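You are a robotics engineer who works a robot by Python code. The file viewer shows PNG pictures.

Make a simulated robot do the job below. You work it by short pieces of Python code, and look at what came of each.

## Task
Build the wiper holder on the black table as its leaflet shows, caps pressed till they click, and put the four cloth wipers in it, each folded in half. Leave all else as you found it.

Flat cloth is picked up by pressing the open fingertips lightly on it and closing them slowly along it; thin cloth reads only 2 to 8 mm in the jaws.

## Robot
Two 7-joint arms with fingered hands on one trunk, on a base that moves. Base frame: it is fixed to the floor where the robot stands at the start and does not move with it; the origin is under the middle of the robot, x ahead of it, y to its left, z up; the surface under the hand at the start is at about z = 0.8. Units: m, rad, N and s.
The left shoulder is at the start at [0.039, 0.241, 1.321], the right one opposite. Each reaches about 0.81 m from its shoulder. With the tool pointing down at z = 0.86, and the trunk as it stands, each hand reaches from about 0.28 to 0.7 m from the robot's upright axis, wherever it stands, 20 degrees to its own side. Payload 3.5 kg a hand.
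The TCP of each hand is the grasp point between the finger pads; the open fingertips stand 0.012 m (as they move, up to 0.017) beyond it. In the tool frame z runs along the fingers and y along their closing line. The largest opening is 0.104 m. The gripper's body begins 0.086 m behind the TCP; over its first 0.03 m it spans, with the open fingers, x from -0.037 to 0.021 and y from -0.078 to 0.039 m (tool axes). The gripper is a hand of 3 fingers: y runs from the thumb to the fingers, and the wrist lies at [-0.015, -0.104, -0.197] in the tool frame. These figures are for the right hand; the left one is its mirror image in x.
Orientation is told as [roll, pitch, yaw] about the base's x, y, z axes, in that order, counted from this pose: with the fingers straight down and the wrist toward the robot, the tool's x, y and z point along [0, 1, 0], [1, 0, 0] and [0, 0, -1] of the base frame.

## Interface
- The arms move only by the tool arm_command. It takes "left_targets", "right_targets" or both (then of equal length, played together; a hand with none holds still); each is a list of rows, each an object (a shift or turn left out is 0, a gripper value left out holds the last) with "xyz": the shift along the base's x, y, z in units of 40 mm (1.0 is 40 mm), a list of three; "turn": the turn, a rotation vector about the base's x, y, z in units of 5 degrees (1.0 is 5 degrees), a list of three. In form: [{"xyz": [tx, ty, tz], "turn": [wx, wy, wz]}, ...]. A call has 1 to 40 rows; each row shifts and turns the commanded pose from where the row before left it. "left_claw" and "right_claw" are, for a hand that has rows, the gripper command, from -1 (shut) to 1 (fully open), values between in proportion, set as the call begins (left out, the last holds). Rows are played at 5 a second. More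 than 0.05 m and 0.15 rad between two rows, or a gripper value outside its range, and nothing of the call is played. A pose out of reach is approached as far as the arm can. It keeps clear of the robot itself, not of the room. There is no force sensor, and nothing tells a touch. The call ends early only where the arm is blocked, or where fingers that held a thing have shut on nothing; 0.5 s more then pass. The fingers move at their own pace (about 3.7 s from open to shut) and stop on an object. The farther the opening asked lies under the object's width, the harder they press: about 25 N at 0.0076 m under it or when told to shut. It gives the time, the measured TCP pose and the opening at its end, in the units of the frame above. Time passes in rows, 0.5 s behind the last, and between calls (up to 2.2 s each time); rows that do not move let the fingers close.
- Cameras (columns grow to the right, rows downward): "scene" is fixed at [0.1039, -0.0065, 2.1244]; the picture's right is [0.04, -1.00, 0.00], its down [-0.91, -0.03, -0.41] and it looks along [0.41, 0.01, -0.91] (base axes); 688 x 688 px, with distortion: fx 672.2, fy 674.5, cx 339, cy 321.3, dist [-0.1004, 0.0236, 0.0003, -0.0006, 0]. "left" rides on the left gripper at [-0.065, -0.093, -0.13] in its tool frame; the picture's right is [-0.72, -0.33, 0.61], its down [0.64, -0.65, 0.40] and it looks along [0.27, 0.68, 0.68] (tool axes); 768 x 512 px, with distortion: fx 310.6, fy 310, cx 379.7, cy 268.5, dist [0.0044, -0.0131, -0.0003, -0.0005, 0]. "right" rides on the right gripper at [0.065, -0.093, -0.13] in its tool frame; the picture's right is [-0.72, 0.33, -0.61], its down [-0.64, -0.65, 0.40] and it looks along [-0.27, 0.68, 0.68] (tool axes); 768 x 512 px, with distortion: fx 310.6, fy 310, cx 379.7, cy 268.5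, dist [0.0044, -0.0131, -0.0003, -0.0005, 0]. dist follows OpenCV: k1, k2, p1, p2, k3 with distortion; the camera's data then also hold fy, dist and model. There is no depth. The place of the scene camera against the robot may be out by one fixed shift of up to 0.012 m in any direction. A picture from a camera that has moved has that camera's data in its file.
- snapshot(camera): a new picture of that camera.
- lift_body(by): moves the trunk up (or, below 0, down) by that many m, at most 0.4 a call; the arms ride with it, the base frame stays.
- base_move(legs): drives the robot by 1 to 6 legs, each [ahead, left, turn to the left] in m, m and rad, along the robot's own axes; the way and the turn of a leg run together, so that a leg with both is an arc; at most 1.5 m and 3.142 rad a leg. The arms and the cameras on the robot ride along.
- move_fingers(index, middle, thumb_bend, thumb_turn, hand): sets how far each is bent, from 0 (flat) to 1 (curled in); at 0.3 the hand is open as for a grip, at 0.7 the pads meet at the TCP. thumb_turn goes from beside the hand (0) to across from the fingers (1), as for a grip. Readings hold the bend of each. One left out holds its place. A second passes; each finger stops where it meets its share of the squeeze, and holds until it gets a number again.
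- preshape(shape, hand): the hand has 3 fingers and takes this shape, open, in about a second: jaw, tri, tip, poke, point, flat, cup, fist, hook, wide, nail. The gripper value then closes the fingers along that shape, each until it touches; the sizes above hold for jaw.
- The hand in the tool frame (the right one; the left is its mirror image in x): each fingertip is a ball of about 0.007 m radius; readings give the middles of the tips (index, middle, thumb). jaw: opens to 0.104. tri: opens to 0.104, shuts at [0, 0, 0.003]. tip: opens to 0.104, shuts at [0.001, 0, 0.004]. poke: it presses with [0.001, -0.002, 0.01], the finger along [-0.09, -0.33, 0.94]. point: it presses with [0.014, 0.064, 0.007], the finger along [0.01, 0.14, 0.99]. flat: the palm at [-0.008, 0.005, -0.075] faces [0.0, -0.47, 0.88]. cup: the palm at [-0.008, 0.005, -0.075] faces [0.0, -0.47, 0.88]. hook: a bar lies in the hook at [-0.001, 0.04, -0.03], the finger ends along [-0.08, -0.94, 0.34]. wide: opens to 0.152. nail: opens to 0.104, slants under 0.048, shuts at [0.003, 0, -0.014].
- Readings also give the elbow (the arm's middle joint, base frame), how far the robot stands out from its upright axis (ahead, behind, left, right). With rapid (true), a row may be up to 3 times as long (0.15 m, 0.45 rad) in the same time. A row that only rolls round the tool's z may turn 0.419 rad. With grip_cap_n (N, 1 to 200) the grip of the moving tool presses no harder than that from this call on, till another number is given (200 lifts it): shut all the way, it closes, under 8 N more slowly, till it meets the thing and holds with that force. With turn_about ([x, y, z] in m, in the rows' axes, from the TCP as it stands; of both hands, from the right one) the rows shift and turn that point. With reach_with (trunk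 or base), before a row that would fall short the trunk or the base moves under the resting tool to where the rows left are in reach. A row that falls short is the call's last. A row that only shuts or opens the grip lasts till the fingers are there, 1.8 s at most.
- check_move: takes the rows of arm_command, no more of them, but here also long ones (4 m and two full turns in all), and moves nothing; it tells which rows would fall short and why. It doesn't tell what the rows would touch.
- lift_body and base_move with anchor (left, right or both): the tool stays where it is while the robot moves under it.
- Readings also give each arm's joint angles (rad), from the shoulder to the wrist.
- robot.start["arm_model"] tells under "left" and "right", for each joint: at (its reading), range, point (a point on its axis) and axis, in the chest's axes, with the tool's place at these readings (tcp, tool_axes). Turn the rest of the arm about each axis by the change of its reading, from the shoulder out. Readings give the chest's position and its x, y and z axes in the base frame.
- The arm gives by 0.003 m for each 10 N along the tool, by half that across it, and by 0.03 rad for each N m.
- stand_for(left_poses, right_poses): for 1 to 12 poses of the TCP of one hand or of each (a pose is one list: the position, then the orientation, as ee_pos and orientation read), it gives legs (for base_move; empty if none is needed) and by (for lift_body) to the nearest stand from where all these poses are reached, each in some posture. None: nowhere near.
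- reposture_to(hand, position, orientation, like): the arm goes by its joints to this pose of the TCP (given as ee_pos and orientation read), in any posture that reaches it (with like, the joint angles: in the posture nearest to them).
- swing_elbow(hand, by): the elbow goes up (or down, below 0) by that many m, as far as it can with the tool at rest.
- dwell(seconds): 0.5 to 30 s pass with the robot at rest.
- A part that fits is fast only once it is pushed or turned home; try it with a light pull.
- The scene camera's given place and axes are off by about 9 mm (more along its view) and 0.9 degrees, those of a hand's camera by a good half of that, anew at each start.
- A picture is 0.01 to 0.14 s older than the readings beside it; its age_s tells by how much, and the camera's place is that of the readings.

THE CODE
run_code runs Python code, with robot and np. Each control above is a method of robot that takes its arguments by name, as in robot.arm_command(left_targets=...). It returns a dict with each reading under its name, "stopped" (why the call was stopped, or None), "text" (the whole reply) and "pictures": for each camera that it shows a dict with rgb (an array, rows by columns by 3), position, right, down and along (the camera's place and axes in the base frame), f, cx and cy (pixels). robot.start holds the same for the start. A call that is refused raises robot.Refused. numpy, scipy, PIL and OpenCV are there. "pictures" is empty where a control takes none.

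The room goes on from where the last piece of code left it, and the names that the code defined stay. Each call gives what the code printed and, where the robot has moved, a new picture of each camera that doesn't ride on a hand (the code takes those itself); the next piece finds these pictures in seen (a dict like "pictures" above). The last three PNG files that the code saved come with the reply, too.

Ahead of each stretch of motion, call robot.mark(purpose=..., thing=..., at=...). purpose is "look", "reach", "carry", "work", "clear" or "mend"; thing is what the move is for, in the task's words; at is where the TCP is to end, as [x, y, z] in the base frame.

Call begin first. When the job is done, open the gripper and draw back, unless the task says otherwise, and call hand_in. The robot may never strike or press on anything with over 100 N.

Request:
begin()

```text
The code runs in /workdir/runs/start0.
time: 0.0
left_ee_pos: [0.4603, 0.4167, 1.0688]
left_orientation: [0.0, 0.003, -0.002]
left_gripper_width: 0.1036
left_shape: jaw
left_bend: [0.3, 0.3, 0.3, 0.97]
left_fingertips: [[-0.006, 0.0577, 0.0029], [0.0115, 0.0582, 0.0045], [0.0004, -0.059, 0.0022]]
left_joint angles: [0.284, 0.841, 0.115, 1.946, 0.813, -1.497, 0.202]
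left_elbow: [0.113, 0.467, 1.134]
right_ee_pos: [0.448, -0.354, 1.0529]
right_orientation: [0.0, 0.0, 0.0]
right_gripper_width: 0.1036
right_shape: jaw
right_bend: [0.3, 0.3, 0.3, 0.97]
right_fingertips: [[0.0062, 0.058, 0.0031], [-0.0105, 0.0592, 0.003], [-0.0006, -0.0587, 0.0014]]
right_joint angles: [0.269, 0.663, 0.066, 2.105, 0.627, -1.609, 0.272]
right_elbow: [0.118, -0.428, 1.096]
trunk travel left (down, up): [-0.416, 0.338]
robot x, y, heading: [0.0007, 0.0008, 0.0]
stands out: [0.54, 0.24, 0.54, 0.5]
chest position: [0.0193, 0.0, 1.3216]
chest axes: [[0.9986, 0.0, -0.0537], [0.0, 1.0, 0.0], [0.0537, 0.0, 0.9986]]
at 0 s; pictures: scene
```

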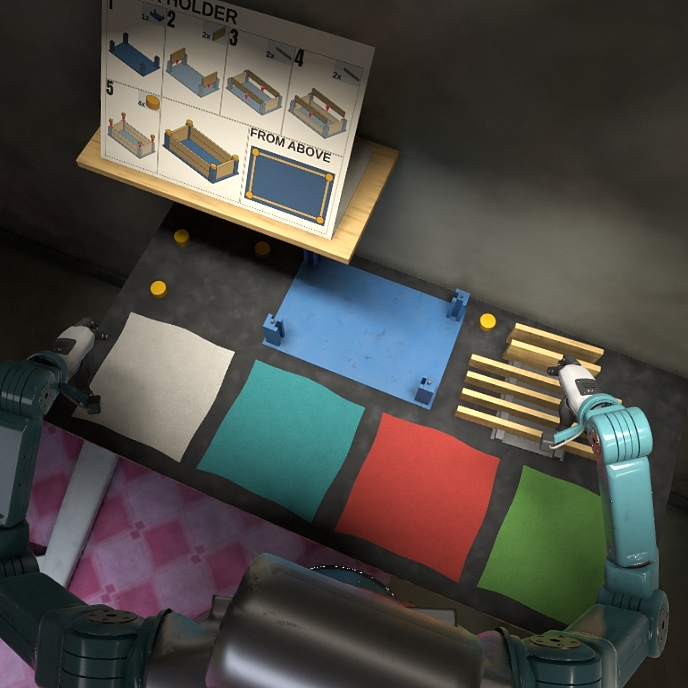

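```python
import cv2, os
from PIL import Image
print(robot.start.keys())
print({k:v for k,v in robot.start.items() if k not in ('pictures','text')})
def save(p,name):
    Image.fromarray(p['rgb'] if isinstance(p,dict) else p).save(name)
P={}
for c in ['scene','left','right']:
    r=robot.snapshot(camera=c)
    P[c]=r['pictures'][c]
    print(c,{k:v for k,v in P[c].items() if k!='rgb'})
save(P['left'],'l0.png');save(P['right'],'r0.png')
im=P['scene']['rgb']
Image.fromarray(im[0:260,80:400]).resize((1280,1040),Image.LANCZOS).save('leaf.png')
```

```text
dict_keys(['stopped', 'text', 'time', 'left_ee_pos', 'left_orientation', 'left_gripper_width', 'left_shape', 'left_bend', 'left_fingertips', 'left_joint angles', 'left_elbow', 'right_ee_pos', 'right_orientation', 'right_gripper_width', 'right_shape', 'right_bend', 'right_fingertips', 'right_joint angles', 'right_elbow', 'trunk travel left (down, up)', 'robot x, y, heading', 'stands out', 'chest position', 'chest axes', 'pictures', 'arm_model'])
{'stopped': None, 'time': 0.0, 'left_ee_pos': [0.4603, 0.4167, 1.0688], 'left_orientation': [0.0, 0.003, -0.002], 'left_gripper_width': 0.1036, 'left_shape': 'jaw', 'left_bend': [0.3, 0.3, 0.3, 0.97], 'left_fingertips': [[-0.006, 0.0577, 0.0029], [0.0115, 0.0582, 0.0045], [0.0004, -0.059, 0.0022]], 'left_joint angles': [0.284, 0.841, 0.115, 1.946, 0.813, -1.497, 0.202], 'left_elbow': [0.113, 0.467, 1.134], 'right_ee_pos': [0.448, -0.354, 1.0529], 'right_orientation': [0.0, 0.0, 0.0], 'right_gripper_width': 0.1036, 'right_shape': 'jaw', 'right_bend': [0.3, 0.3, 0.3, 0.97], 'right_fingertips': [[0.0062, 0.058, 0.0031], [-0.0105, 0.0592, 0.003], [-0.0006, -0.0587, 0.0014]], 'right_joint angles': [0.269, 0.663, 0.066, 2.105, 0.627, -1.609, 0.272], 'right_elbow': [0.118, -0.428, 1.096],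 'trunk travel left (down, up)': [-0.416, 0.338], 'robot x, y, heading': [0.0007, 0.0008, 0.0], 'stands out': [0.54, 0.24, 0.54, 0.5], 'chest position': [0.0193, 0.0, 1.3216], 'chest axes': [[0.9986, 0.0, -0.0537], [0.0, 1.0, 0.0], [0.0537, 0.0, 0.9986]], 'arm_model': {'left': {'at': [0.28484, 0.84107, 0.11467, 1.94674, 0.81315, -1.49767, 0.20333], 'range': [[-1.15192, 2.96706], [-0.40143, 2.56563], [-2.56563, 2.56563], [0.03491, 2.51327], [-2.86234, 2.86234], [-2.00713, 2.00713], [-3.00197, 3.00197]], 'point': [[0.02, 0.1735, 0.0], [0.02, 0.2405, 0.0], [0.0369, 0.308, -0.0579], [0.1032, 0.4675, -0.1826], [0.1889, 0.4702, -0.1451], [0.3396, 0.4318, -0.037], [0.3748, 0.4318, -0.0792]], 'axis': [[0.0, -1.0, 0.0], [0.9597, 0.0, 0.2809], [-0.1873, -0.7453, 0.6399], [0.3178, -0.6623, -0.6785], [-0.7958, 0.2028, -0.5706], [-0.1561, -0.9791, -0.1302], [-0.6417, 0.0003, 0.767]], 'slides': [False, False, False, False, False, False, False], 'tcp': [0.4539, 0.4166, -0.2287], 'tool_axes': [[0.0013, 1.0, 0.0007], [0.9987, -0.0014, 0.0509], [0.0509, 0.0006, -0.9987]]}, 'right': {'at': [0.26843, 0.66357, 0.06685, 2.10557, 0.62657, -1.60902, 0.27157], 'range': [[-1.15192, 2.96706], [-0.40143, 2.56563], [-2.56563, 2.56563], [0.03491, 2.51327], [-2.86234, 2.86234], [-2.00713, 2.00713], [-3.00197, 3.00197]], 'point': [[0.02, -0.1735, 0.0], [0.02, -0.2405, 0.0], [0.0389, -0.2963, -0.0687], [0.1103, -0.4278, -0.2203], [0.1928, -0.4199, -0.1769], [0.3276, -0.369, -0.054], [0.363, -0.369, -0.0961]], 'axis': [[0.0, -1.0, 0.0], [-0.9642, 0.0, -0.2652], [0.2089, -0.616, -0.7596], [-0.2274, -0.786, 0.5749], [0.7118, 0.2686, 0.6489], [0.2054, -0.9632, 0.1734], [0.6439, -0.0005, -0.7651]], 'slides': [False, False, False, False, False, False, False], 'tcp': [0.4425, -0.354, -0.2454], 'tool_axes': [[-0.0001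, 1.0, -0.0007], [0.9986, 0.0002, 0.0538], [0.0538, -0.0007, -0.9986]]}}}
scene {'position': array([ 0.1039, -0.0065,  2.1244]), 'right': array([ 0.0362, -0.9993,  0.    ]), 'down': array([-0.9102, -0.033 , -0.4128]), 'along': array([ 0.4125,  0.015 , -0.9108]), 'f': 672.2, 'cx': 339.0, 'cy': 321.3, 'fy': 674.5, 'dist': array([-0.1004,  0.0236,  0.0003, -0.0006,  0.    ]), 'model': 'radial', 'age_s': 0.136}
left {'position': array([0.3678, 0.3519, 1.1984]), 'right': array([-0.3285, -0.7184, -0.6131]), 'down': array([-0.6535,  0.6416, -0.4017]), 'along': array([ 0.6819,  0.2687, -0.6802]), 'f': 310.6, 'cx': 379.7, 'cy': 268.5, 'fy': 310.0, 'dist': array([ 0.0044, -0.0131, -0.0003, -0.0005,  0.    ]), 'model': 'radial', 'age_s': 0.133}
right {'position': array([ 0.3547, -0.29  ,  1.1828]), 'right': array([ 0.3265, -0.719 ,  0.6136]), 'down': array([-0.6523, -0.6412, -0.4042]), 'along': array([ 0.6841, -0.2682, -0.6783]), 'f': 310.6, 'cx': 379.7, 'cy': 268.5, 'fy': 310.0, 'dist': array([ 0.0044, -0.0131, -0.0003, -0.0005,  0.    ]), 'model': 'radial', 'age_s': 0.136}
at 0 s; pictures: l0.png, r0.png, leaf.png
```

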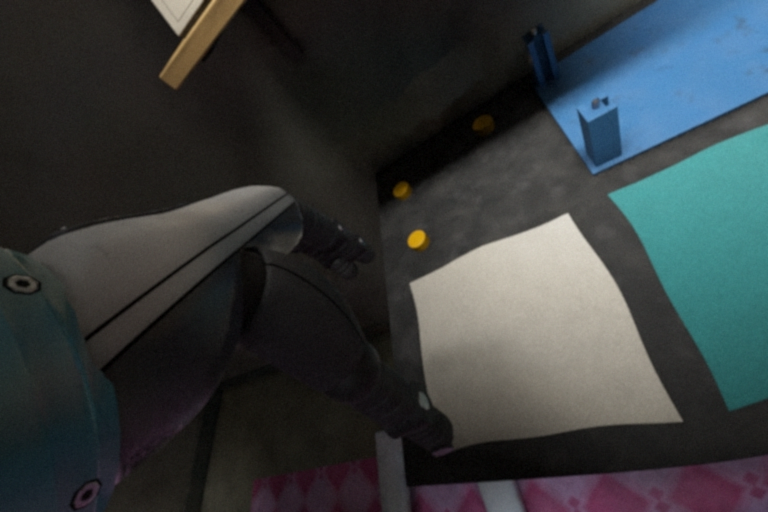

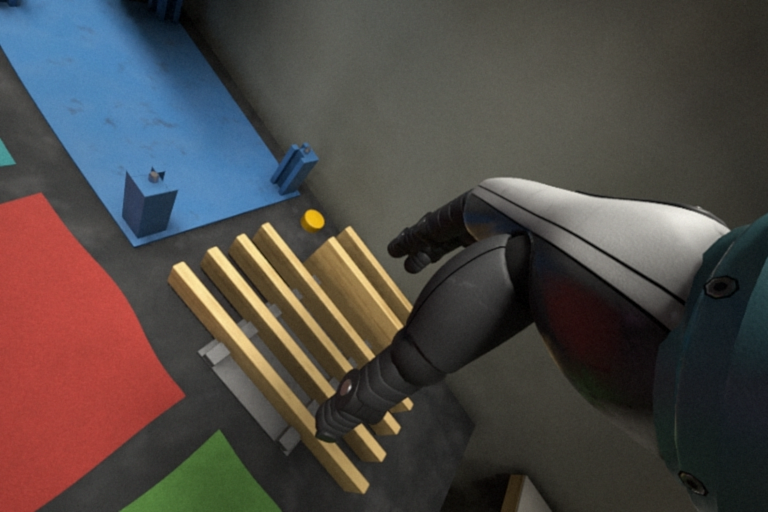

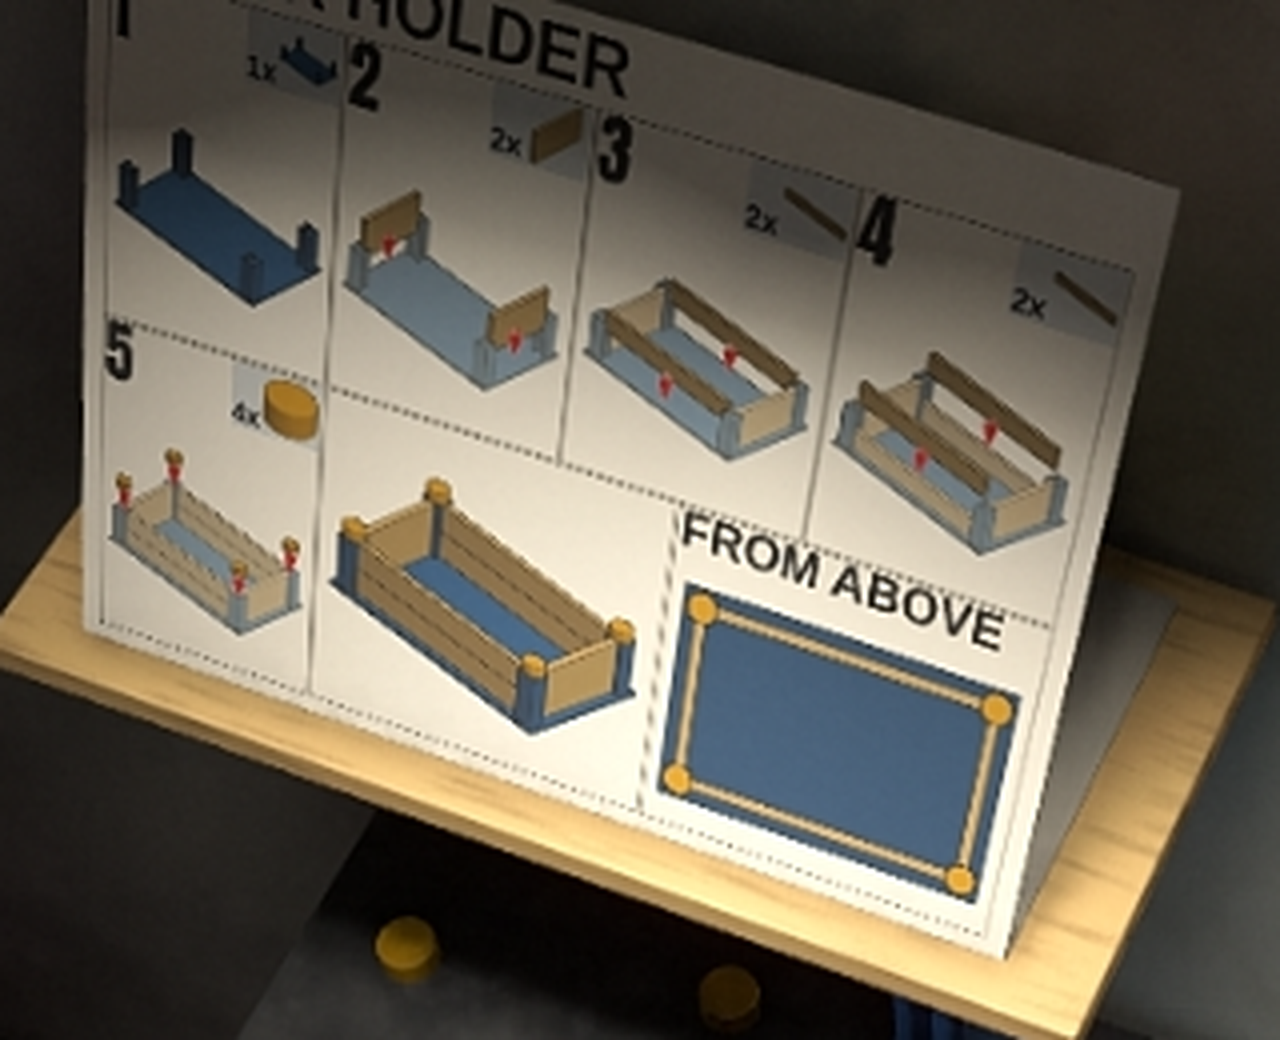

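```python
def avg(c,n=6):
    ps=[robot.snapshot(camera=c)['pictures'][c] for i in range(n)]
    p=dict(ps[-1]); p['rgb']=np.clip(np.mean([q['rgb'].astype(float) for q in ps],0)+0.5,0,255).astype(np.uint8)
    return p
def KD(p):
    return np.array([[p['f'],0,p['cx']],[0,p['fy'],p['cy']],[0,0,1.]]),np.array(p['dist'],float)
def RC(p):
    R=np.array([p['right'],p['down'],p['along']],float)
    u,s,vt=np.linalg.svd(R); return u@vt
def ray(p,uv):
    K,D=KD(p)
    x=cv2.undistortPointsIter(np.array(uv,float).reshape(-1,1,2),K,D,None,None,(3,50,1e-9)).reshape(-1,2)
    d=np.c_[x,np.ones(len(x))]@RC(p)
    d/=np.linalg.norm(d,axis=1)[:,None]
    return d if np.ndim(uv)>1 else d[0]
def onz(p,uv,z):
    d=ray(p,uv); o=np.array(p['position'])
    if d.ndim==1: return o+d*(z-o[2])/d[2]
    return o+d*((z-o[2])/d[:,2])[:,None]
def proj(p,X):
    K,D=KD(p); X=np.array(X,float)
    Xc=(X.reshape(-1,3)-p['position'])@RC(p).T
    uv=cv2.projectPoints(Xc,np.zeros(3),np.zeros(3),K,D)[0].reshape(-1,2)
    return uv if X.ndim>1 else uv[0]
def tri(obs):
    A=np.zeros((3,3));b=np.zeros(3)
    for p,uv in obs:
        d=ray(p,uv);M=np.eye(3)-np.outer(d,d);A+=M;b+=M@p['position']
    X=np.linalg.solve(A,b)
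    return X,[np.round(proj(p,X)-uv,1) for p,uv in obs]
def crop(p,x0,y0,x1,y1,s,name,gamma=1.0,grid=10,pts=None,lines=None):
    im=p['rgb'] if isinstance(p,dict) else p
    a=im[y0:y1,x0:x1].astype(float)/255
    a=(a**gamma*255).astype(np.uint8)
    a=cv2.resize(a,None,fx=s,fy=s,interpolation=cv2.INTER_CUBIC)
    a=np.ascontiguousarray(a)
    if grid:
        for x in range((x0//grid+1)*grid,x1,grid):
            X=int((x-x0+0.5)*s); cv2.line(a,(X,0),(X,8),(255,255,0),1); 
            if x%(2*grid)==0: cv2.putText(a,str(x),(X-12,20),0,0.4,(255,255,0),1)
        for y in range((y0//grid+1)*grid,y1,grid):
            Y=int((y-y0+0.5)*s); cv2.line(a,(0,Y),(8,Y),(255,255,0),1)
            if y%(2*grid)==0: cv2.putText(a,str(y),(10,Y+4),0,0.4,(255,255,0),1)
    f=lambda q:(int(round((q[0]-x0+0.5)*s*16)),int(round((q[1]-y0+0.5)*s*16)))
    if pts is not None:
        for q in pts: cv2.circle(a,f(q),2*16,(255,0,0),-1,cv2.LINE_AA,4)
    if lines is not None:
        for q,r in lines: cv2.line(a,f(q),f(r),(255,0,0),1,cv2.LINE_AA,4)
    if name: Image.fromarray(a).save(name)
    return a
np.set_printoptions(precision=4,suppress=True,linewidth=160)
P0={c:avg(c) for c in ['scene','left','right']}
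print(robot.snapshot(camera='scene')['time'])
crop(P0['scene'],250,230,490,420,5,'a.png',0.8)
crop(P0['scene'],440,300,640,480,6,'b.png',0.8)
crop(P0['right'],100,120,440,500,3,'c.png',0.8)
```

```text
Traceback (most recent call last):
  File "code2", line 54, in <module>
    print(robot.snapshot(camera='scene')['time'])
          ~~~~~~~~~~~~~~~~~~~~~~~~~~~~~~^^^^^^^^
KeyError: 'time'
at 0 s; pictures: none, as the robot has not moved
```

```python
crop(P0['scene'],250,230,490,420,5,'a.png',0.8)
crop(P0['scene'],440,300,640,480,6,'b.png',0.8)
crop(P0['right'],100,120,440,500,3,'c.png',0.8)
```

```text
at 0 s; pictures: a.png, b.png, c.png
```

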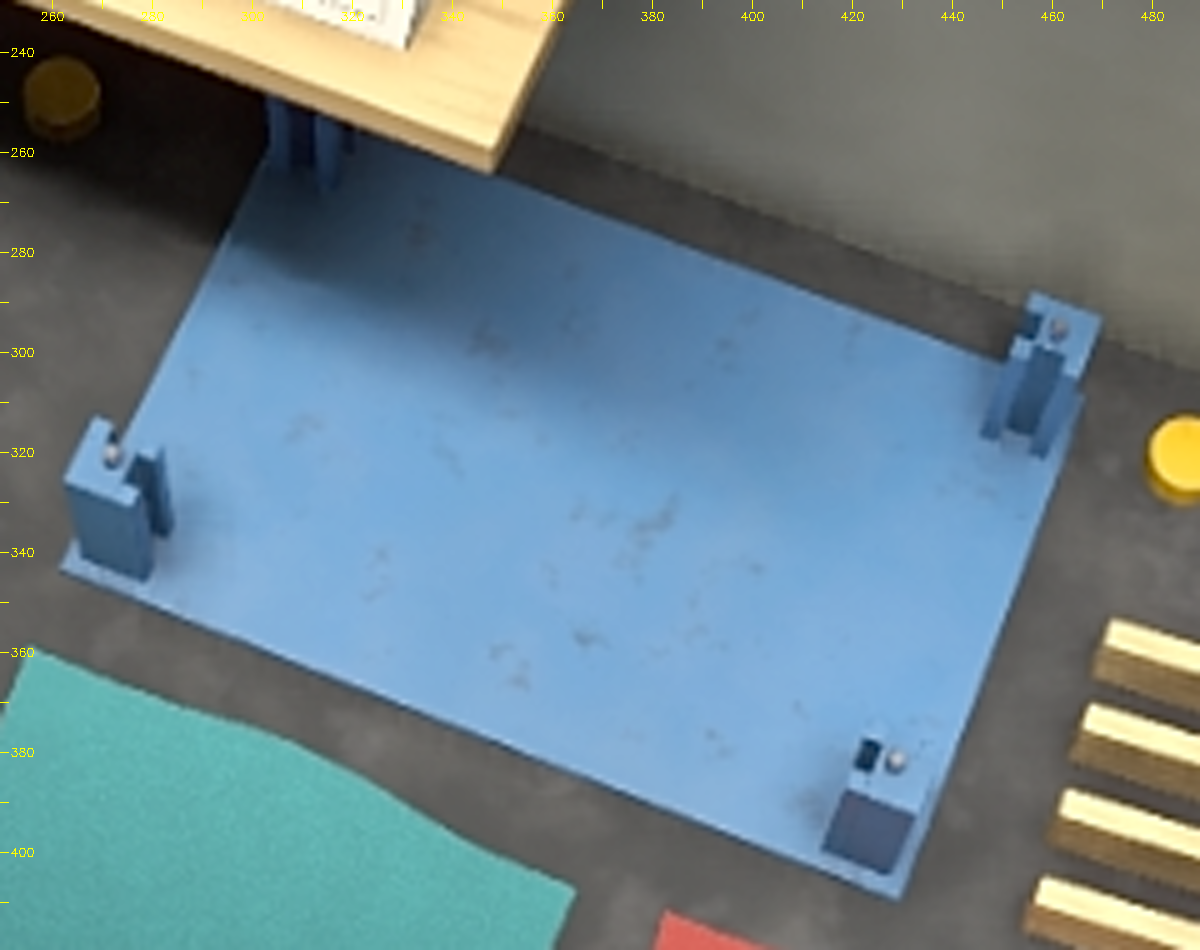

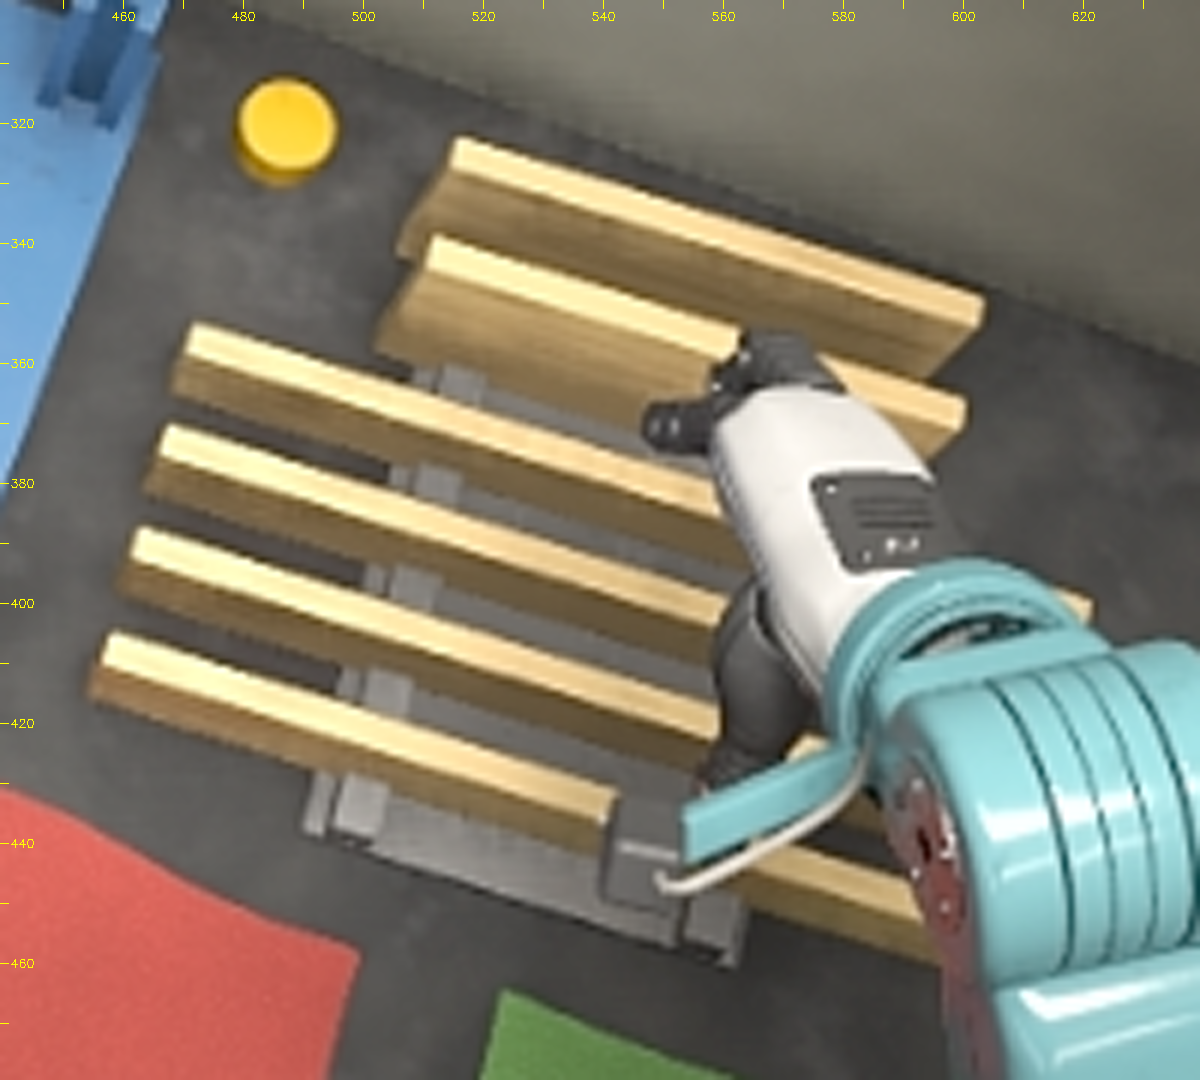

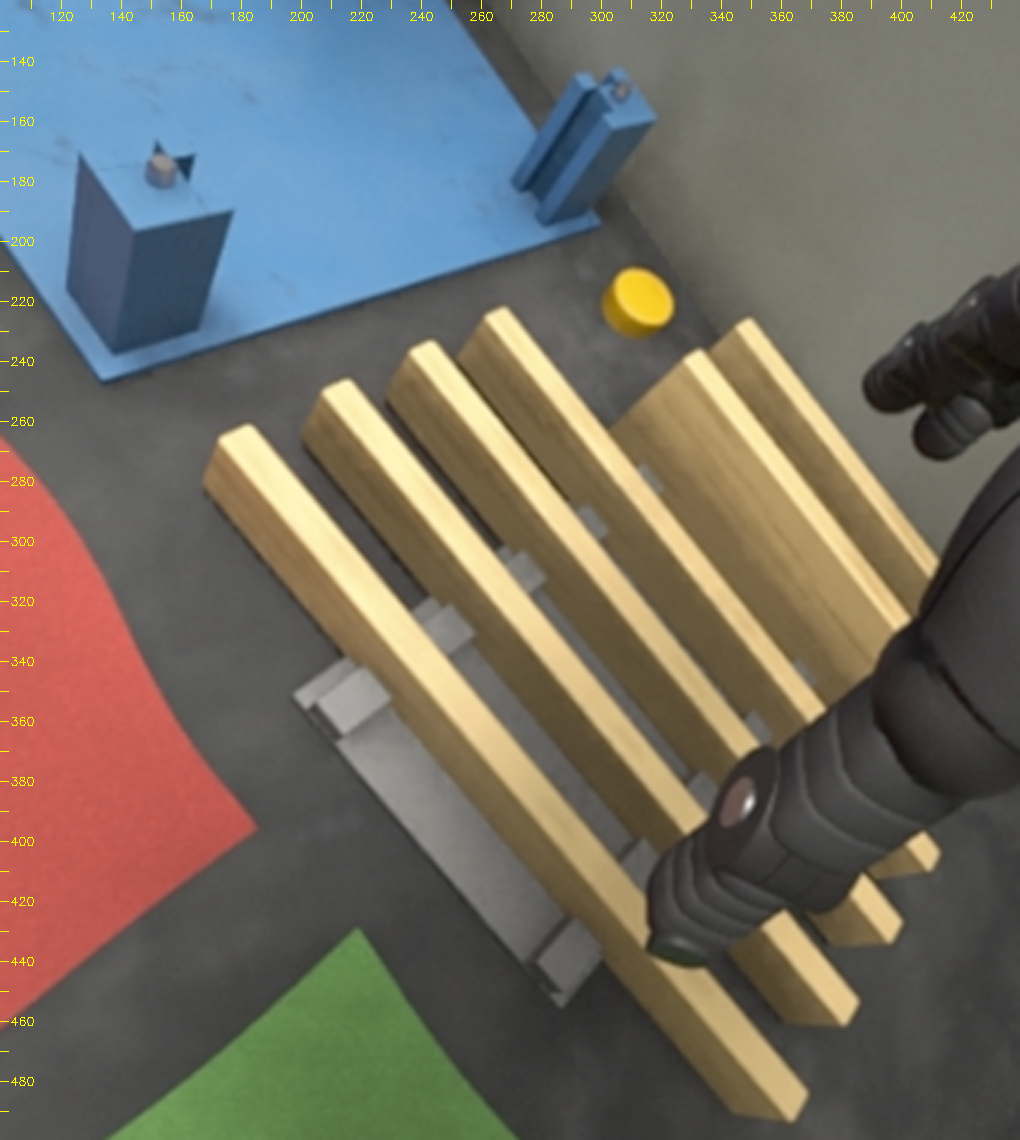

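```python
S,L,R=P0['scene'],P0['left'],P0['right']
fa=lambda x,y:(250+x/5-.5,230+y/5-.5)
fb=lambda x,y:(440+x/6-.5,300+y/6-.5)
fc=lambda x,y:(100+x/3-.5,120+y/3-.5)
for n,o in dict(plNR=[(S,fa(901,898)),(R,fc(103,381))],plFR=[(S,fa(1084,397)),(R,fc(601,224))],
  pinNR=[(S,fa(896,760)),(R,fc(160,165))],pinFR=[(S,fa(1059,327)),(R,fc(622,88))],
  cap=[(S,fb(288,124)),(R,fc(643,297))],
  s1=[(S,fb(108,632)),(R,fc(247,424))],s1n=[(S,fb(100,662)),(R,fc(219,437))],s1b=[(S,fb(87,693)),(R,fc(202,484))],
  s2=[(S,fb(167,423)),(R,fc(434,340))],s4=[(S,fb(194,321)),(R,fc(504,307))],
  e1=[(S,fb(433,234)),(R,fc(702,349))],e2=[(S,fb(456,137)),(R,fc(752,318))],
  red=[(S,fb(360,957)),(R,fc(257,827))],green=[(S,fb(504,989)),(R,fc(357,927))],rack=[(S,fb(304,832)),(R,fc(293,697))]).items():
    print(n,*tri(o))
crop(L,360,0,768,300,3,'a.png',0.6)
crop(S,60,190,300,470,4,'b.png',0.7)
crop(R,100,0,340,260,5,'c.png',0.7)
```

```text
plNR [ 0.51   -0.1762  0.8101] [array([-0.1,  0.3]), array([ 0.6, -0.3])]
plFR [ 0.7355 -0.2572  0.813 ] [array([-1.1,  0.7]), array([1.8, 0.3])]
pinNR [ 0.5367 -0.1632  0.9005] [array([-0.2,  0.5]), array([ 1.3, -0.3])]
pinFR [ 0.7243 -0.2304  0.8992] [array([-1.8,  1.1]), array([3.2, 0.6])]
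cap [ 0.7056 -0.2991  0.8231] [array([-1.5,  0.7]), array([2.2, 0.5])]
s1 [ 0.5078 -0.2261  0.8532] [array([ 0., -0.]), array([-0.1,  0. ])]
s1n [ 0.4982 -0.2234  0.8527] [array([ 0.1, -0.3]), array([-0.7,  0.3])]
s1b [ 0.4978 -0.2246  0.816 ] [array([-0. ,  0.1]), array([ 0.2, -0.1])]
s2 [ 0.5798 -0.2473  0.8557] [array([-0.3,  0.3]), array([ 0.8, -0.1])]
s4 [ 0.6166 -0.2572  0.8544] [array([-0.8,  0.7]), array([ 1.8, -0. ])]
e1 [ 0.6343 -0.3297  0.8958] [array([-1.3,  0.4]), array([2.1, 0.7])]
e2 [ 0.6703 -0.3398  0.8953] [array([-1.5,  0.4]), array([2. , 0.8])]
red [ 0.4186 -0.3163  0.7957] [array([-0.6, -1.5]), array([-1.3,  3.3])]
green [ 0.4122 -0.3681  0.7775] [array([-1.1, -1. ]), array([0.3, 2.9])]
rack [ 0.4537 -0.2957  0.8178] [array([ 0. , -0.9]), array([-1.4,  1.4])]
at 0 s; pictures: a.png, b.png, c.png
```

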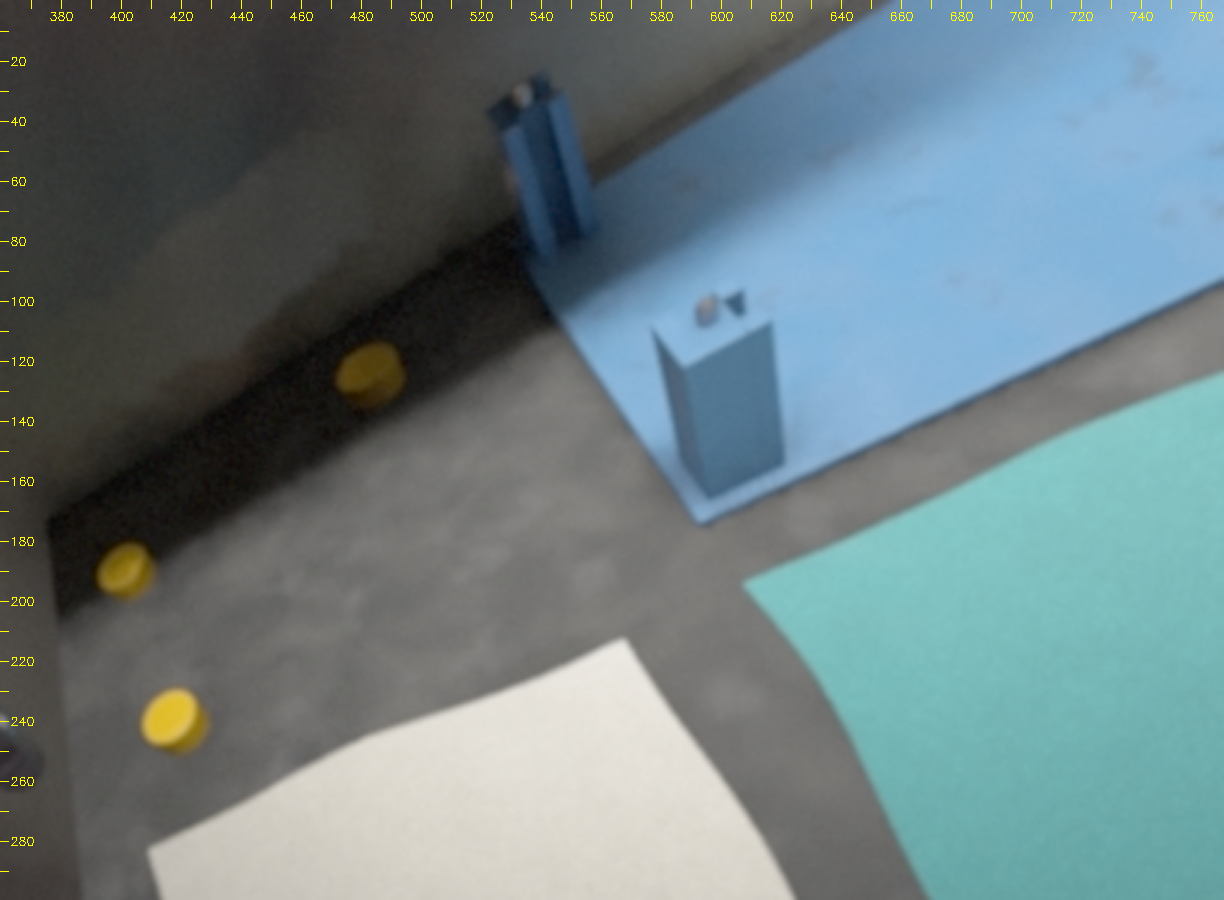

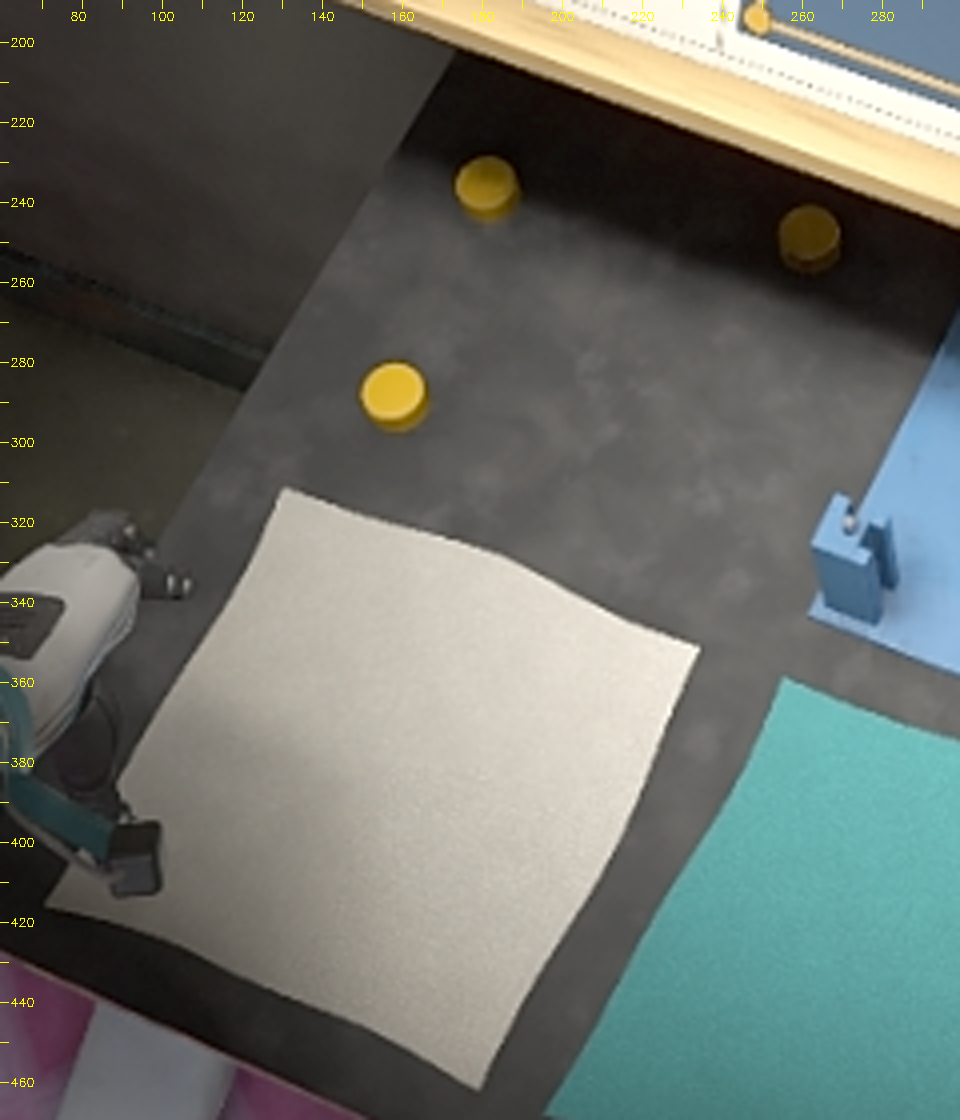

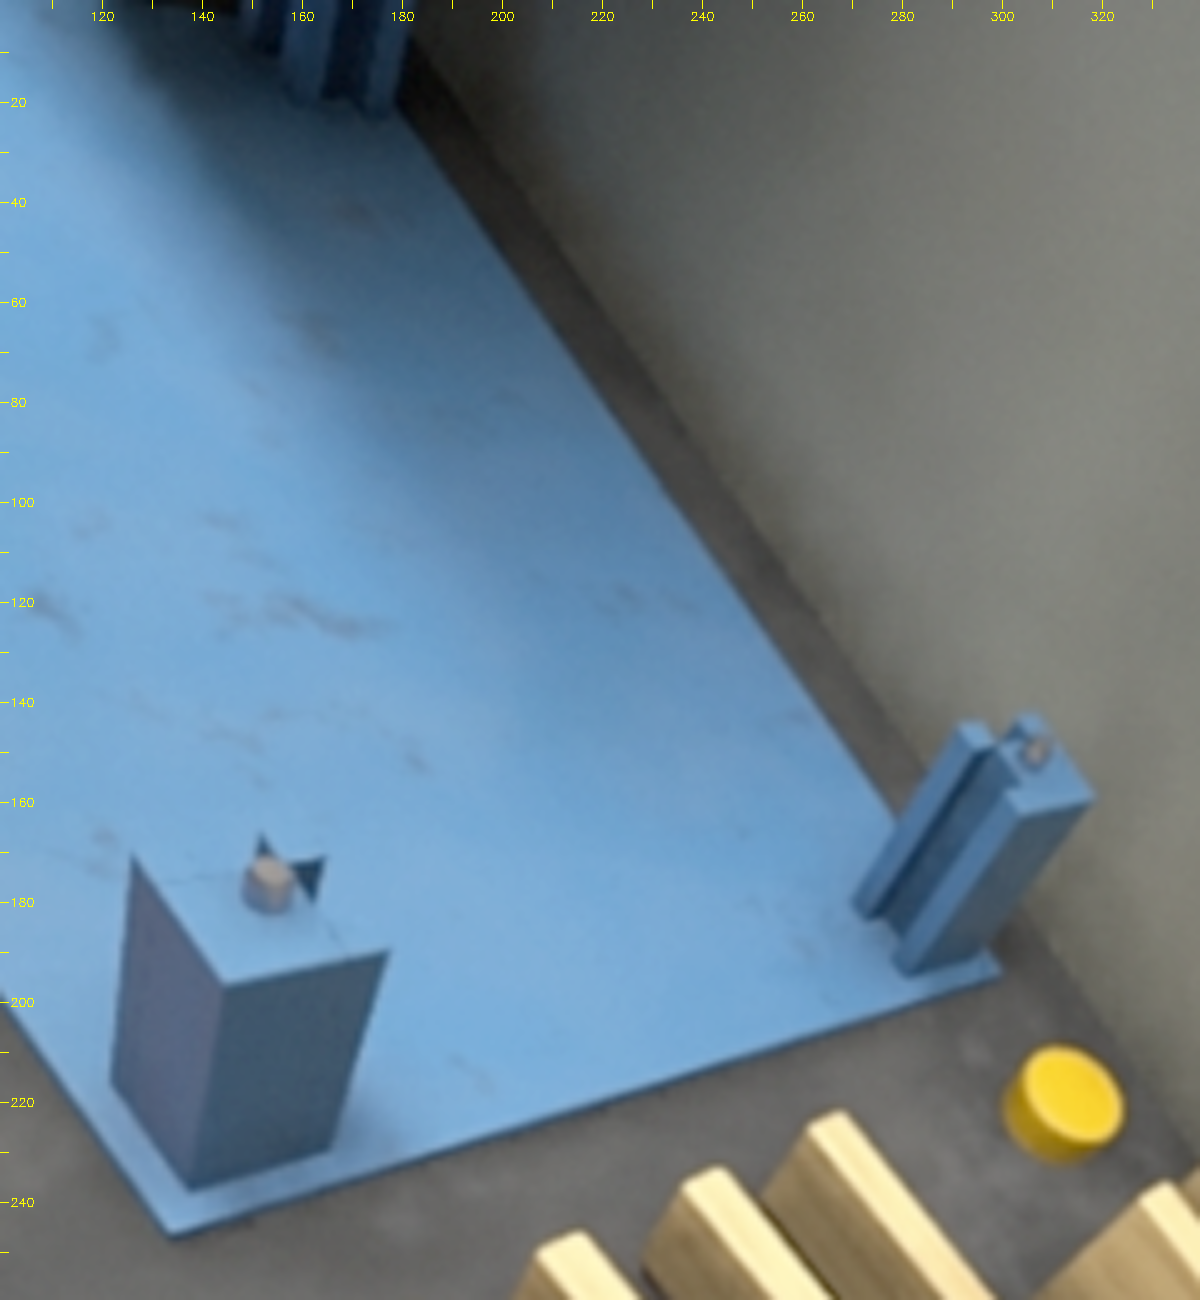

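```python
from scipy.spatial.transform import Rotation as Rot
from scipy.optimize import least_squares
B0=np.array([[0,1,0],[1,0,0],[0,0,-1.]]).T
def Rtool(o): return Rot.from_euler('xyz',o).as_matrix()@B0
def Otool(Rm): return Rot.from_matrix(Rm@B0.T).as_euler('xyz')
P0['scene']['cam']='scene';P0['left']['cam']='left';P0['right']['cam']='right'
CAL={c:np.zeros(6) for c in ['scene','left','right']}
def cor(p,cal=None):
    c=(cal or CAL)[p['cam']]
    Rm=RC(p); q=dict(p)
    q['position']=p['position']+Rm.T@c[:3]
    R2=Rot.from_rotvec(c[3:]).as_matrix().T@Rm
    q['right'],q['down'],q['along']=R2
    return q
fl=lambda x,y:(360+x/3-.5,y/3-.5)
fs=lambda x,y:(60+x/4-.5,190+y/4-.5)
fr=lambda x,y:(100+x/5-.5,y/5-.5)
OBS=dict(plNR=[(S,fa(901,898)),(R,fr(172,1236))],plFR=[(S,fa(1084,397)),(R,fr(1002,972))],plNL=[(S,fa(61,570)),(L,fl(700,523))],
  pinNR=[(S,fa(896,760)),(R,fr(272,874))],pinFR=[(S,fa(1059,327)),(R,fr(1039,743))],pinNL=[(S,fa(112,453)),(L,fl(708,304))],
  cap4=[(S,fb(288,124)),(R,fr(1072,1094))],cap1=[(S,fs(393,390)),(L,fl(171,716))],cap2=[(S,fs(486,183)),(L,fl(122,567))],cap3=[(S,fs(809,233)),(L,fl(368,368))],
  s1=[(S,fb(108,632)),(R,fc(247,424))],s1n=[(S,fb(100,662)),(R,fc(219,437))],s1b=[(S,fb(87,693)),(R,fc(202,484))],
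  s3=[(S,fb(167,423)),(R,fc(434,340))],s4=[(S,fb(194,321)),(R,fc(504,307))],s2=[(S,fb(139,526)),(R,fc(348,379))],
  e1=[(S,fb(433,234)),(R,fc(702,349))],e2=[(S,fb(456,137)),(R,fc(752,318))],
  redFR=[(S,fb(360,957)),(R,fc(257,827))],greenFL=[(S,fb(504,989)),(R,fc(357,927))],rack=[(S,fb(304,832)),(R,fc(293,697))],
  redFL=[(S,fa(666,910)),(R,(42,192))],tealFR=[(S,fa(577,889)),(R,(15,163))],
  whFL=[(S,fs(284,487)),(L,fl(148,850))],whFR=[(S,fs(700,647)),(L,fl(626,637))],tealFL=[(S,fs(784,677)),(L,fl(743,582))],
  whNR=[(S,fs(481,1089)),(L,(683,421))],tealNL=[(S,fs(545,1114)),(L,(729,410))],
  pNLa=[(S,fa(65,483)),(L,fl(689,366))],pNLb=[(S,fa(133,505)),(L,fl(773,321))],pNLc=[(S,fa(147,581)),(L,fl(785,463))],
  pNRa=[(S,fa(916,815)),(R,fr(225,985))],pNRb=[(S,fa(845,789)),(R,fr(132,853))],pNRc=[(S,fa(891,874)),(R,fr(190,1191))],pNRd=[(S,fa(823,850)),(R,fr(110,1082))],
  pFRa=[(S,fa(1102,316)),(R,fr(1095,797))],pFRb=[(S,fa(1080,377)),(R,fr(1022,816))],
  shelfNL=[(S,(77,162)),(L,(160,77))])
def BA(OBS,flat=()):
    names=list(OBS)
    X0=np.array([tri([(cor(p),uv) for p,uv in OBS[n]])[0] for n in names])
    sig={'scene':np.r_[.007,.007,.01,[.01]*3],'left':np.r_[[.004]*3,[.006]*3],'right':np.r_[[.004]*3,[.006]*3]}
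    def f(x):
        cal={c:x[6*i:6*i+6] for i,c in enumerate(CAL)}
        X=x[19:].reshape(-1,3); r=[cal[c]/sig[c] for c in cal]; cache={}
        for n,Y in zip(names,X):
            for p,uv in OBS[n]:
                if id(p) not in cache: cache[id(p)]=cor(p,cal)
                r.append((proj(cache[id(p)],Y)-uv)/0.5)
            if n in flat: r.append([(Y[2]-x[18]-flat[n][0])/flat[n][1]])
        return np.concatenate(r)
    x=np.r_[np.concatenate(list(CAL.values())),0.8,X0.ravel()]
    s=least_squares(f,x,loss='soft_l1',x_scale=0.01)
    return {c:s.x[6*i:6*i+6] for i,c in enumerate(CAL)},dict(zip(names,s.x[19:].reshape(-1,3))),s.x[18],s
flat={n:(0.002,0.0015) for n in ['redFR','greenFL','redFL','tealFR','whFL','whFR','tealFL','whNR','tealNL']}
flat.update({n:(0.004,0.001) for n in ['plNR','plFR','plNL']})
flat.update({n:(0.018,0.002) for n in ['cap1','cap2','cap3','cap4']})
cal,X,zt,s=BA(OBS,flat)
CAL.update(cal);print(cal,zt)
for n in X: print(n,X[n],[np.round(proj(cor(p),X[n])-uv,1) for p,uv in OBS[n]])
```

```text
{'scene': array([ 0.0001,  0.0047,  0.0044, -0.0003, -0.0034, -0.0187]), 'left': array([-0.0041, -0.0019,  0.001 , -0.0074,  0.0028, -0.003 ]), 'right': array([-0.0002,  0.0026, -0.0005, -0.0029,  0.0019,  0.0022])} 0.7927438453648371
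plNR [ 0.5127 -0.1751  0.797 ] [array([-0.5,  0.4]), array([0.2, 0. ])]
plFR [ 0.746  -0.2566  0.7971] [array([ 0.1, -0.6]), array([-0.3,  0.3])]
plNL [0.639  0.1814 0.7969] [array([ 0. , -0.3]), array([0.1, 0.1])]
pinNR [ 0.5396 -0.1621  0.8918] [array([ 0.1, -0.2]), array([-0.1,  0. ])]
pinFR [ 0.7296 -0.2286  0.8912] [array([-0.2,  0.1]), array([0.2, 0. ])]
pinNL [0.6515 0.1525 0.8896] [array([0.1, 0.3]), array([-0.2, -0.1])]
cap4 [ 0.7136 -0.2993  0.81  ] [array([0. , 0.2]), array([ 0.1, -0.2])]
cap1 [0.7525 0.4214 0.8109] [array([0.3, 0.1]), array([-0.2,  0.1])]
cap2 [0.887  0.391  0.8113] [array([-0. , -0.1]), array([0.2, 0.1])]
cap3 [0.8644 0.2037 0.8096] [array([-0.2,  0.1]), array([-0. , -0.2])]
s1 [ 0.5117 -0.226   0.8399] [array([-0.,  0.]), array([ 0., -0.])]
s1n [ 0.502  -0.2235  0.84  ] [array([ 0.1, -0.3]), array([-0.1,  0.1])]
s1b [ 0.5006 -0.2247  0.8028] [array([-0.1,  0.6]), array([ 0.1, -0.1])]
s3 [ 0.5866 -0.2475  0.8405] [array([ 0.1, -0.2]), array([-0.1,  0. ])]
s4 [ 0.624  -0.2571  0.8393] [array([-0.2,  0.1]), array([ 0.1, -0. ])]
s2 [ 0.5491 -0.2369  0.8403] [array([-0.,  0.]), array([ 0., -0.])]
e1 [ 0.6429 -0.3314  0.8818] [array([ 0.2, -0.1]), array([-0.1, -0. ])]
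e2 [ 0.6787 -0.3413  0.8829] [array([ 0.5, -0.1]), array([-0.3, -0.1])]
redFR [ 0.4192 -0.3172  0.7946] [array([ 0.1, -0.7]), array([-0.1,  0.1])]
greenFL [ 0.4091 -0.3647  0.7948] [array([-0.2,  0. ]), array([0.1, 0.1])]
rack [ 0.458  -0.2982  0.7999] [array([-0. ,  0.1]), array([ 0., -0.])]
redFL [ 0.504  -0.0806  0.7943] [array([0.2, 0.1]), array([-0. , -0.1])]
tealFR [ 0.511  -0.0436  0.7946] [array([ 0.1, -0. ]), array([-0., -0.])]
whFL [0.6989 0.4781 0.795 ] [array([-0.1, -0.3]), array([0.2, 0.1])]
whFR [0.6178 0.2371 0.7951] [array([0.2, 0.1]), array([-0.1,  0.1])]
tealFL [0.6044 0.1918 0.7943] [array([-0.2, -0.2]), array([ 0.1, -0. ])]
whNR [0.3766 0.3196 0.7948] [array([-0. ,  0.1]), array([-0., -0.])]
tealNL [0.3677 0.2862 0.7944] [array([ 0. , -0.5]), array([0.1, 0.1])]
pNLa [0.6409 0.1712 0.8819] [array([0.1, 0.3]), array([-0.1, -0.1])]
pNLb [0.6335 0.1431 0.8792] [array([0.1, 0.5]), array([-0.2, -0.1])]
pNLc [0.6347 0.1441 0.7989] [array([-0. , -0.1]), array([0., 0.])]
pNRa [ 0.5206 -0.171   0.8827] [array([ 0. , -0.1]), array([-0.,  0.])]
pNRb [ 0.53   -0.1435  0.8833] [array([ 0.1, -0.4]), array([-0.1,  0.1])]
pNRc [ 0.521  -0.1711  0.8021] [array([-0.1,  0.4]), array([ 0.1, -0.1])]
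pNRd [ 0.5304 -0.1433  0.8018] [array([-0. ,  0.1]), array([ 0.1, -0. ])]
pFRa [ 0.7399 -0.248   0.8831] [array([-0.2,  0.1]), array([0.2, 0. ])]
pFRb [ 0.712  -0.2386  0.8821] [array([-0.1,  0.1]), array([0.1, 0. ])]
shelfNL [0.79   0.4771 1.1997] [array([-0.2,  0. ]), array([ 0.1, -0.1])]
at 0 s; pictures: none, as the robot has not moved
```

```python
Sc,Lc,Rc=cor(S),cor(L),cor(R)
d=X['pinNL']-X['pinNR'];print(np.degrees(np.arctan2(-d[0],d[1])),np.linalg.norm(d))
d=X['pinFR']-X['pinNR'];print(np.degrees(np.arctan2(d[1],d[0])),np.linalg.norm(d))
TH=np.radians(-19.45)
U=np.array([np.cos(TH),np.sin(TH),0]);V=np.array([-np.sin(TH),np.cos(TH),0]);Z=np.array([0,0,1.])
T=np.array([U,V,Z])
for n in X: print(n,T@X[n])
def q(n,uv,z,p=Sc): 
    w=onz(p,uv,z);print(n,w,T@w)
q('shelfNR',fa(492,150),1.2);q('shelfFR',(397,151),1.2)
q('walltable',fa(525,122),.793);q('walltable',(686,379),.793);q('tableFL',(174,203),.793);q('table near',(45,420),.793);q('table near',(400,579),.793);q('tableR',(672,480),.793)
q('pinFL',fl(523,92),.891,Lc)
for n,uv in dict(whNL=fs(45,905),tealNR=(313,522),redNL=(334,530),redNR=(459,582),greenNL=(477,586),greenNR=(570,628),green_r=(600,494)).items(): q(n,uv,.795)
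q('e1R',fb(967,400),.882);q('e2R',fb(985,297),.882);q('e2Rn',fb(981,324),.882);q('e2Ln',fb(449,166),.882);q('s4R',fb(1092,600),.84)
q('s1R',fc(808,1095),.84,Rc);q('s1Rn',fc(794,1121),.84,Rc);q('s2R',fc(860,1001),.84,Rc);q('s3R',fc(903,922),.84,Rc);q('s4R',fc(941,854),.84,Rc)
q('rackR',fc(562,1006),.797,Rc)
# rectified table view
def ortho(p,u0,u1,v0,v1,z,res=0.001):
    us=np.arange(u1,u0,-res);vs=np.arange(v1,v0,-res)
    uu,vv=np.meshgrid(us,vs,indexing='ij')
    W=np.stack([uu,vv,np.full_like(uu,z)],-1).reshape(-1,3)@T
    uv=proj(p,W).reshape(len(us),len(vs),2).astype(np.float32)
    return cv2.remap(p['rgb'],uv[...,0],uv[...,1],cv2.INTER_CUBIC)
save(ortho(Sc,0.1,0.9,-0.6,0.8,.795),'a.png')
# leaflet rectified
src=np.float32([[101,157],[331,239],[374,47],[102,-30]])
H=cv2.getPerspectiveTransform(src,np.float32([[0,900],[1300,900],[1300,0],[0,0]]))
a=cv2.warpPerspective((255*(S['rgb']/255.)**0.6).astype(np.uint8),H,(1300,900),flags=cv2.INTER_CUBIC);save(a,'b.png')
```

```text
-19.584997884887102 0.33393620079394215
-19.278120544304308 0.20132303397350776
plNR [0.5417 0.0056 0.797 ]
plFR [0.7888 0.0065 0.7971]
plNL [0.5421 0.3838 0.7969]
pinNR [0.5628 0.0268 0.8918]
pinFR [0.7641 0.0274 0.8912]
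pinNL [0.5636 0.3607 0.8896]
cap4 [ 0.7726 -0.0446  0.81  ]
cap1 [0.5693 0.648  0.8109]
cap2 [0.7061 0.6641 0.8113]
cap3 [0.7472 0.4799 0.8096]
s1 [ 0.5578 -0.0427  0.8399]
s1n [ 0.5478 -0.0435  0.84  ]
s1b [ 0.5469 -0.0452  0.8028]
s3 [ 0.6355 -0.038   0.8405]
s4 [ 0.674  -0.0347  0.8393]
s2 [ 0.5966 -0.0406  0.8403]
e1 [ 0.7166 -0.0984  0.8818]
e2 [ 0.7536 -0.0959  0.8829]
redFR [ 0.5009 -0.1595  0.7946]
greenFL [ 0.5072 -0.2076  0.7948]
rack [ 0.5311 -0.1287  0.7999]
redFL [0.502  0.0918 0.7943]
tealFR [0.4963 0.129  0.7946]
whFL [0.4998 0.6836 0.795 ]
whFR [0.5036 0.4293 0.7951]
tealFL [0.506  0.3821 0.7943]
whNR [0.2487 0.4268 0.7948]
tealNL [0.2514 0.3923 0.7944]
pNLa [0.5473 0.3748 0.8819]
pNLb [0.5497 0.3459 0.8792]
pNLc [0.5505 0.3472 0.7989]
pNRa [0.5478 0.0121 0.8827]
pNRb [0.5475 0.0412 0.8833]
pNRc [0.5483 0.0121 0.8021]
pNRd [0.5479 0.0415 0.8018]
pFRa [0.7803 0.0125 0.8831]
pFRb [0.7508 0.0121 0.8821]
shelfNL [0.586  0.7129 1.1997]
shelfNR [0.6234 0.0037 1.2   ] [0.5866 0.2111 1.2   ]
shelfFR [ 0.8404 -0.0698  1.2   ] [0.8156 0.2141 1.2   ]
walltable [ 0.8701 -0.006   0.793 ] [0.8224 0.2841 0.793 ]
walltable [ 0.6081 -0.7313  0.793 ] [ 0.8169 -0.487   0.793 ]
tableFL [0.9852 0.4273 0.793 ] [0.7867 0.731  0.793 ]
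table near [0.444  0.6139 0.793 ] [0.2142 0.7267 0.793 ]
table near [ 0.181  -0.1228  0.793 ] [ 0.2116 -0.0555  0.793 ]
tableR [ 0.3898 -0.6695  0.793 ] [ 0.5905 -0.5015  0.793 ]
pinFL [0.8359 0.0894 0.891 ] [0.7584 0.3627 0.891 ]
whNL [0.4561 0.5604 0.795 ] [0.2434 0.6803 0.795 ]
tealNR [0.2766 0.0467 0.795 ] [0.2452 0.1361 0.795 ]
redNL [0.2639 0.0056 0.795 ] [0.2469 0.0931 0.795 ]
redNR [ 0.1805 -0.2333  0.795 ] [ 0.2479 -0.1599  0.795 ]
greenNL [ 0.1748 -0.2671  0.795 ] [ 0.2537 -0.1936  0.795 ]
greenNR [ 0.1066 -0.4394  0.795 ] [ 0.2468 -0.3788  0.795 ]
green_r [ 0.3562 -0.5163  0.795 ] [ 0.5078 -0.3682  0.795 ]
e1R [ 0.5927 -0.5084  0.882 ] [ 0.7281 -0.2821  0.882 ]
e2R [ 0.6301 -0.5185  0.882 ] [ 0.7668 -0.2791  0.882 ]
e2Rn [ 0.6202 -0.5161  0.882 ] [ 0.7566 -0.2801  0.882 ]
e2Ln [ 0.6679 -0.3376  0.882 ] [ 0.7422 -0.0959  0.882 ]
s4R [ 0.5393 -0.5617  0.84  ] [ 0.6956 -0.3501  0.84  ]
s1R [ 0.4273 -0.5326  0.84  ] [ 0.5803 -0.36    0.84  ]
s1Rn [ 0.4178 -0.5301  0.84  ] [ 0.5705 -0.3608  0.84  ]
s2R [ 0.4655 -0.5433  0.84  ] [ 0.6198 -0.3573  0.84  ]
s3R [ 0.5026 -0.5534  0.84  ] [ 0.6582 -0.3545  0.84  ]
s4R [ 0.5394 -0.564   0.84  ] [ 0.6965 -0.3522  0.84  ]
rackR [ 0.4195 -0.445   0.797 ] [ 0.5437 -0.2799  0.797 ]
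at 0 s; pictures: a.png, b.png
```

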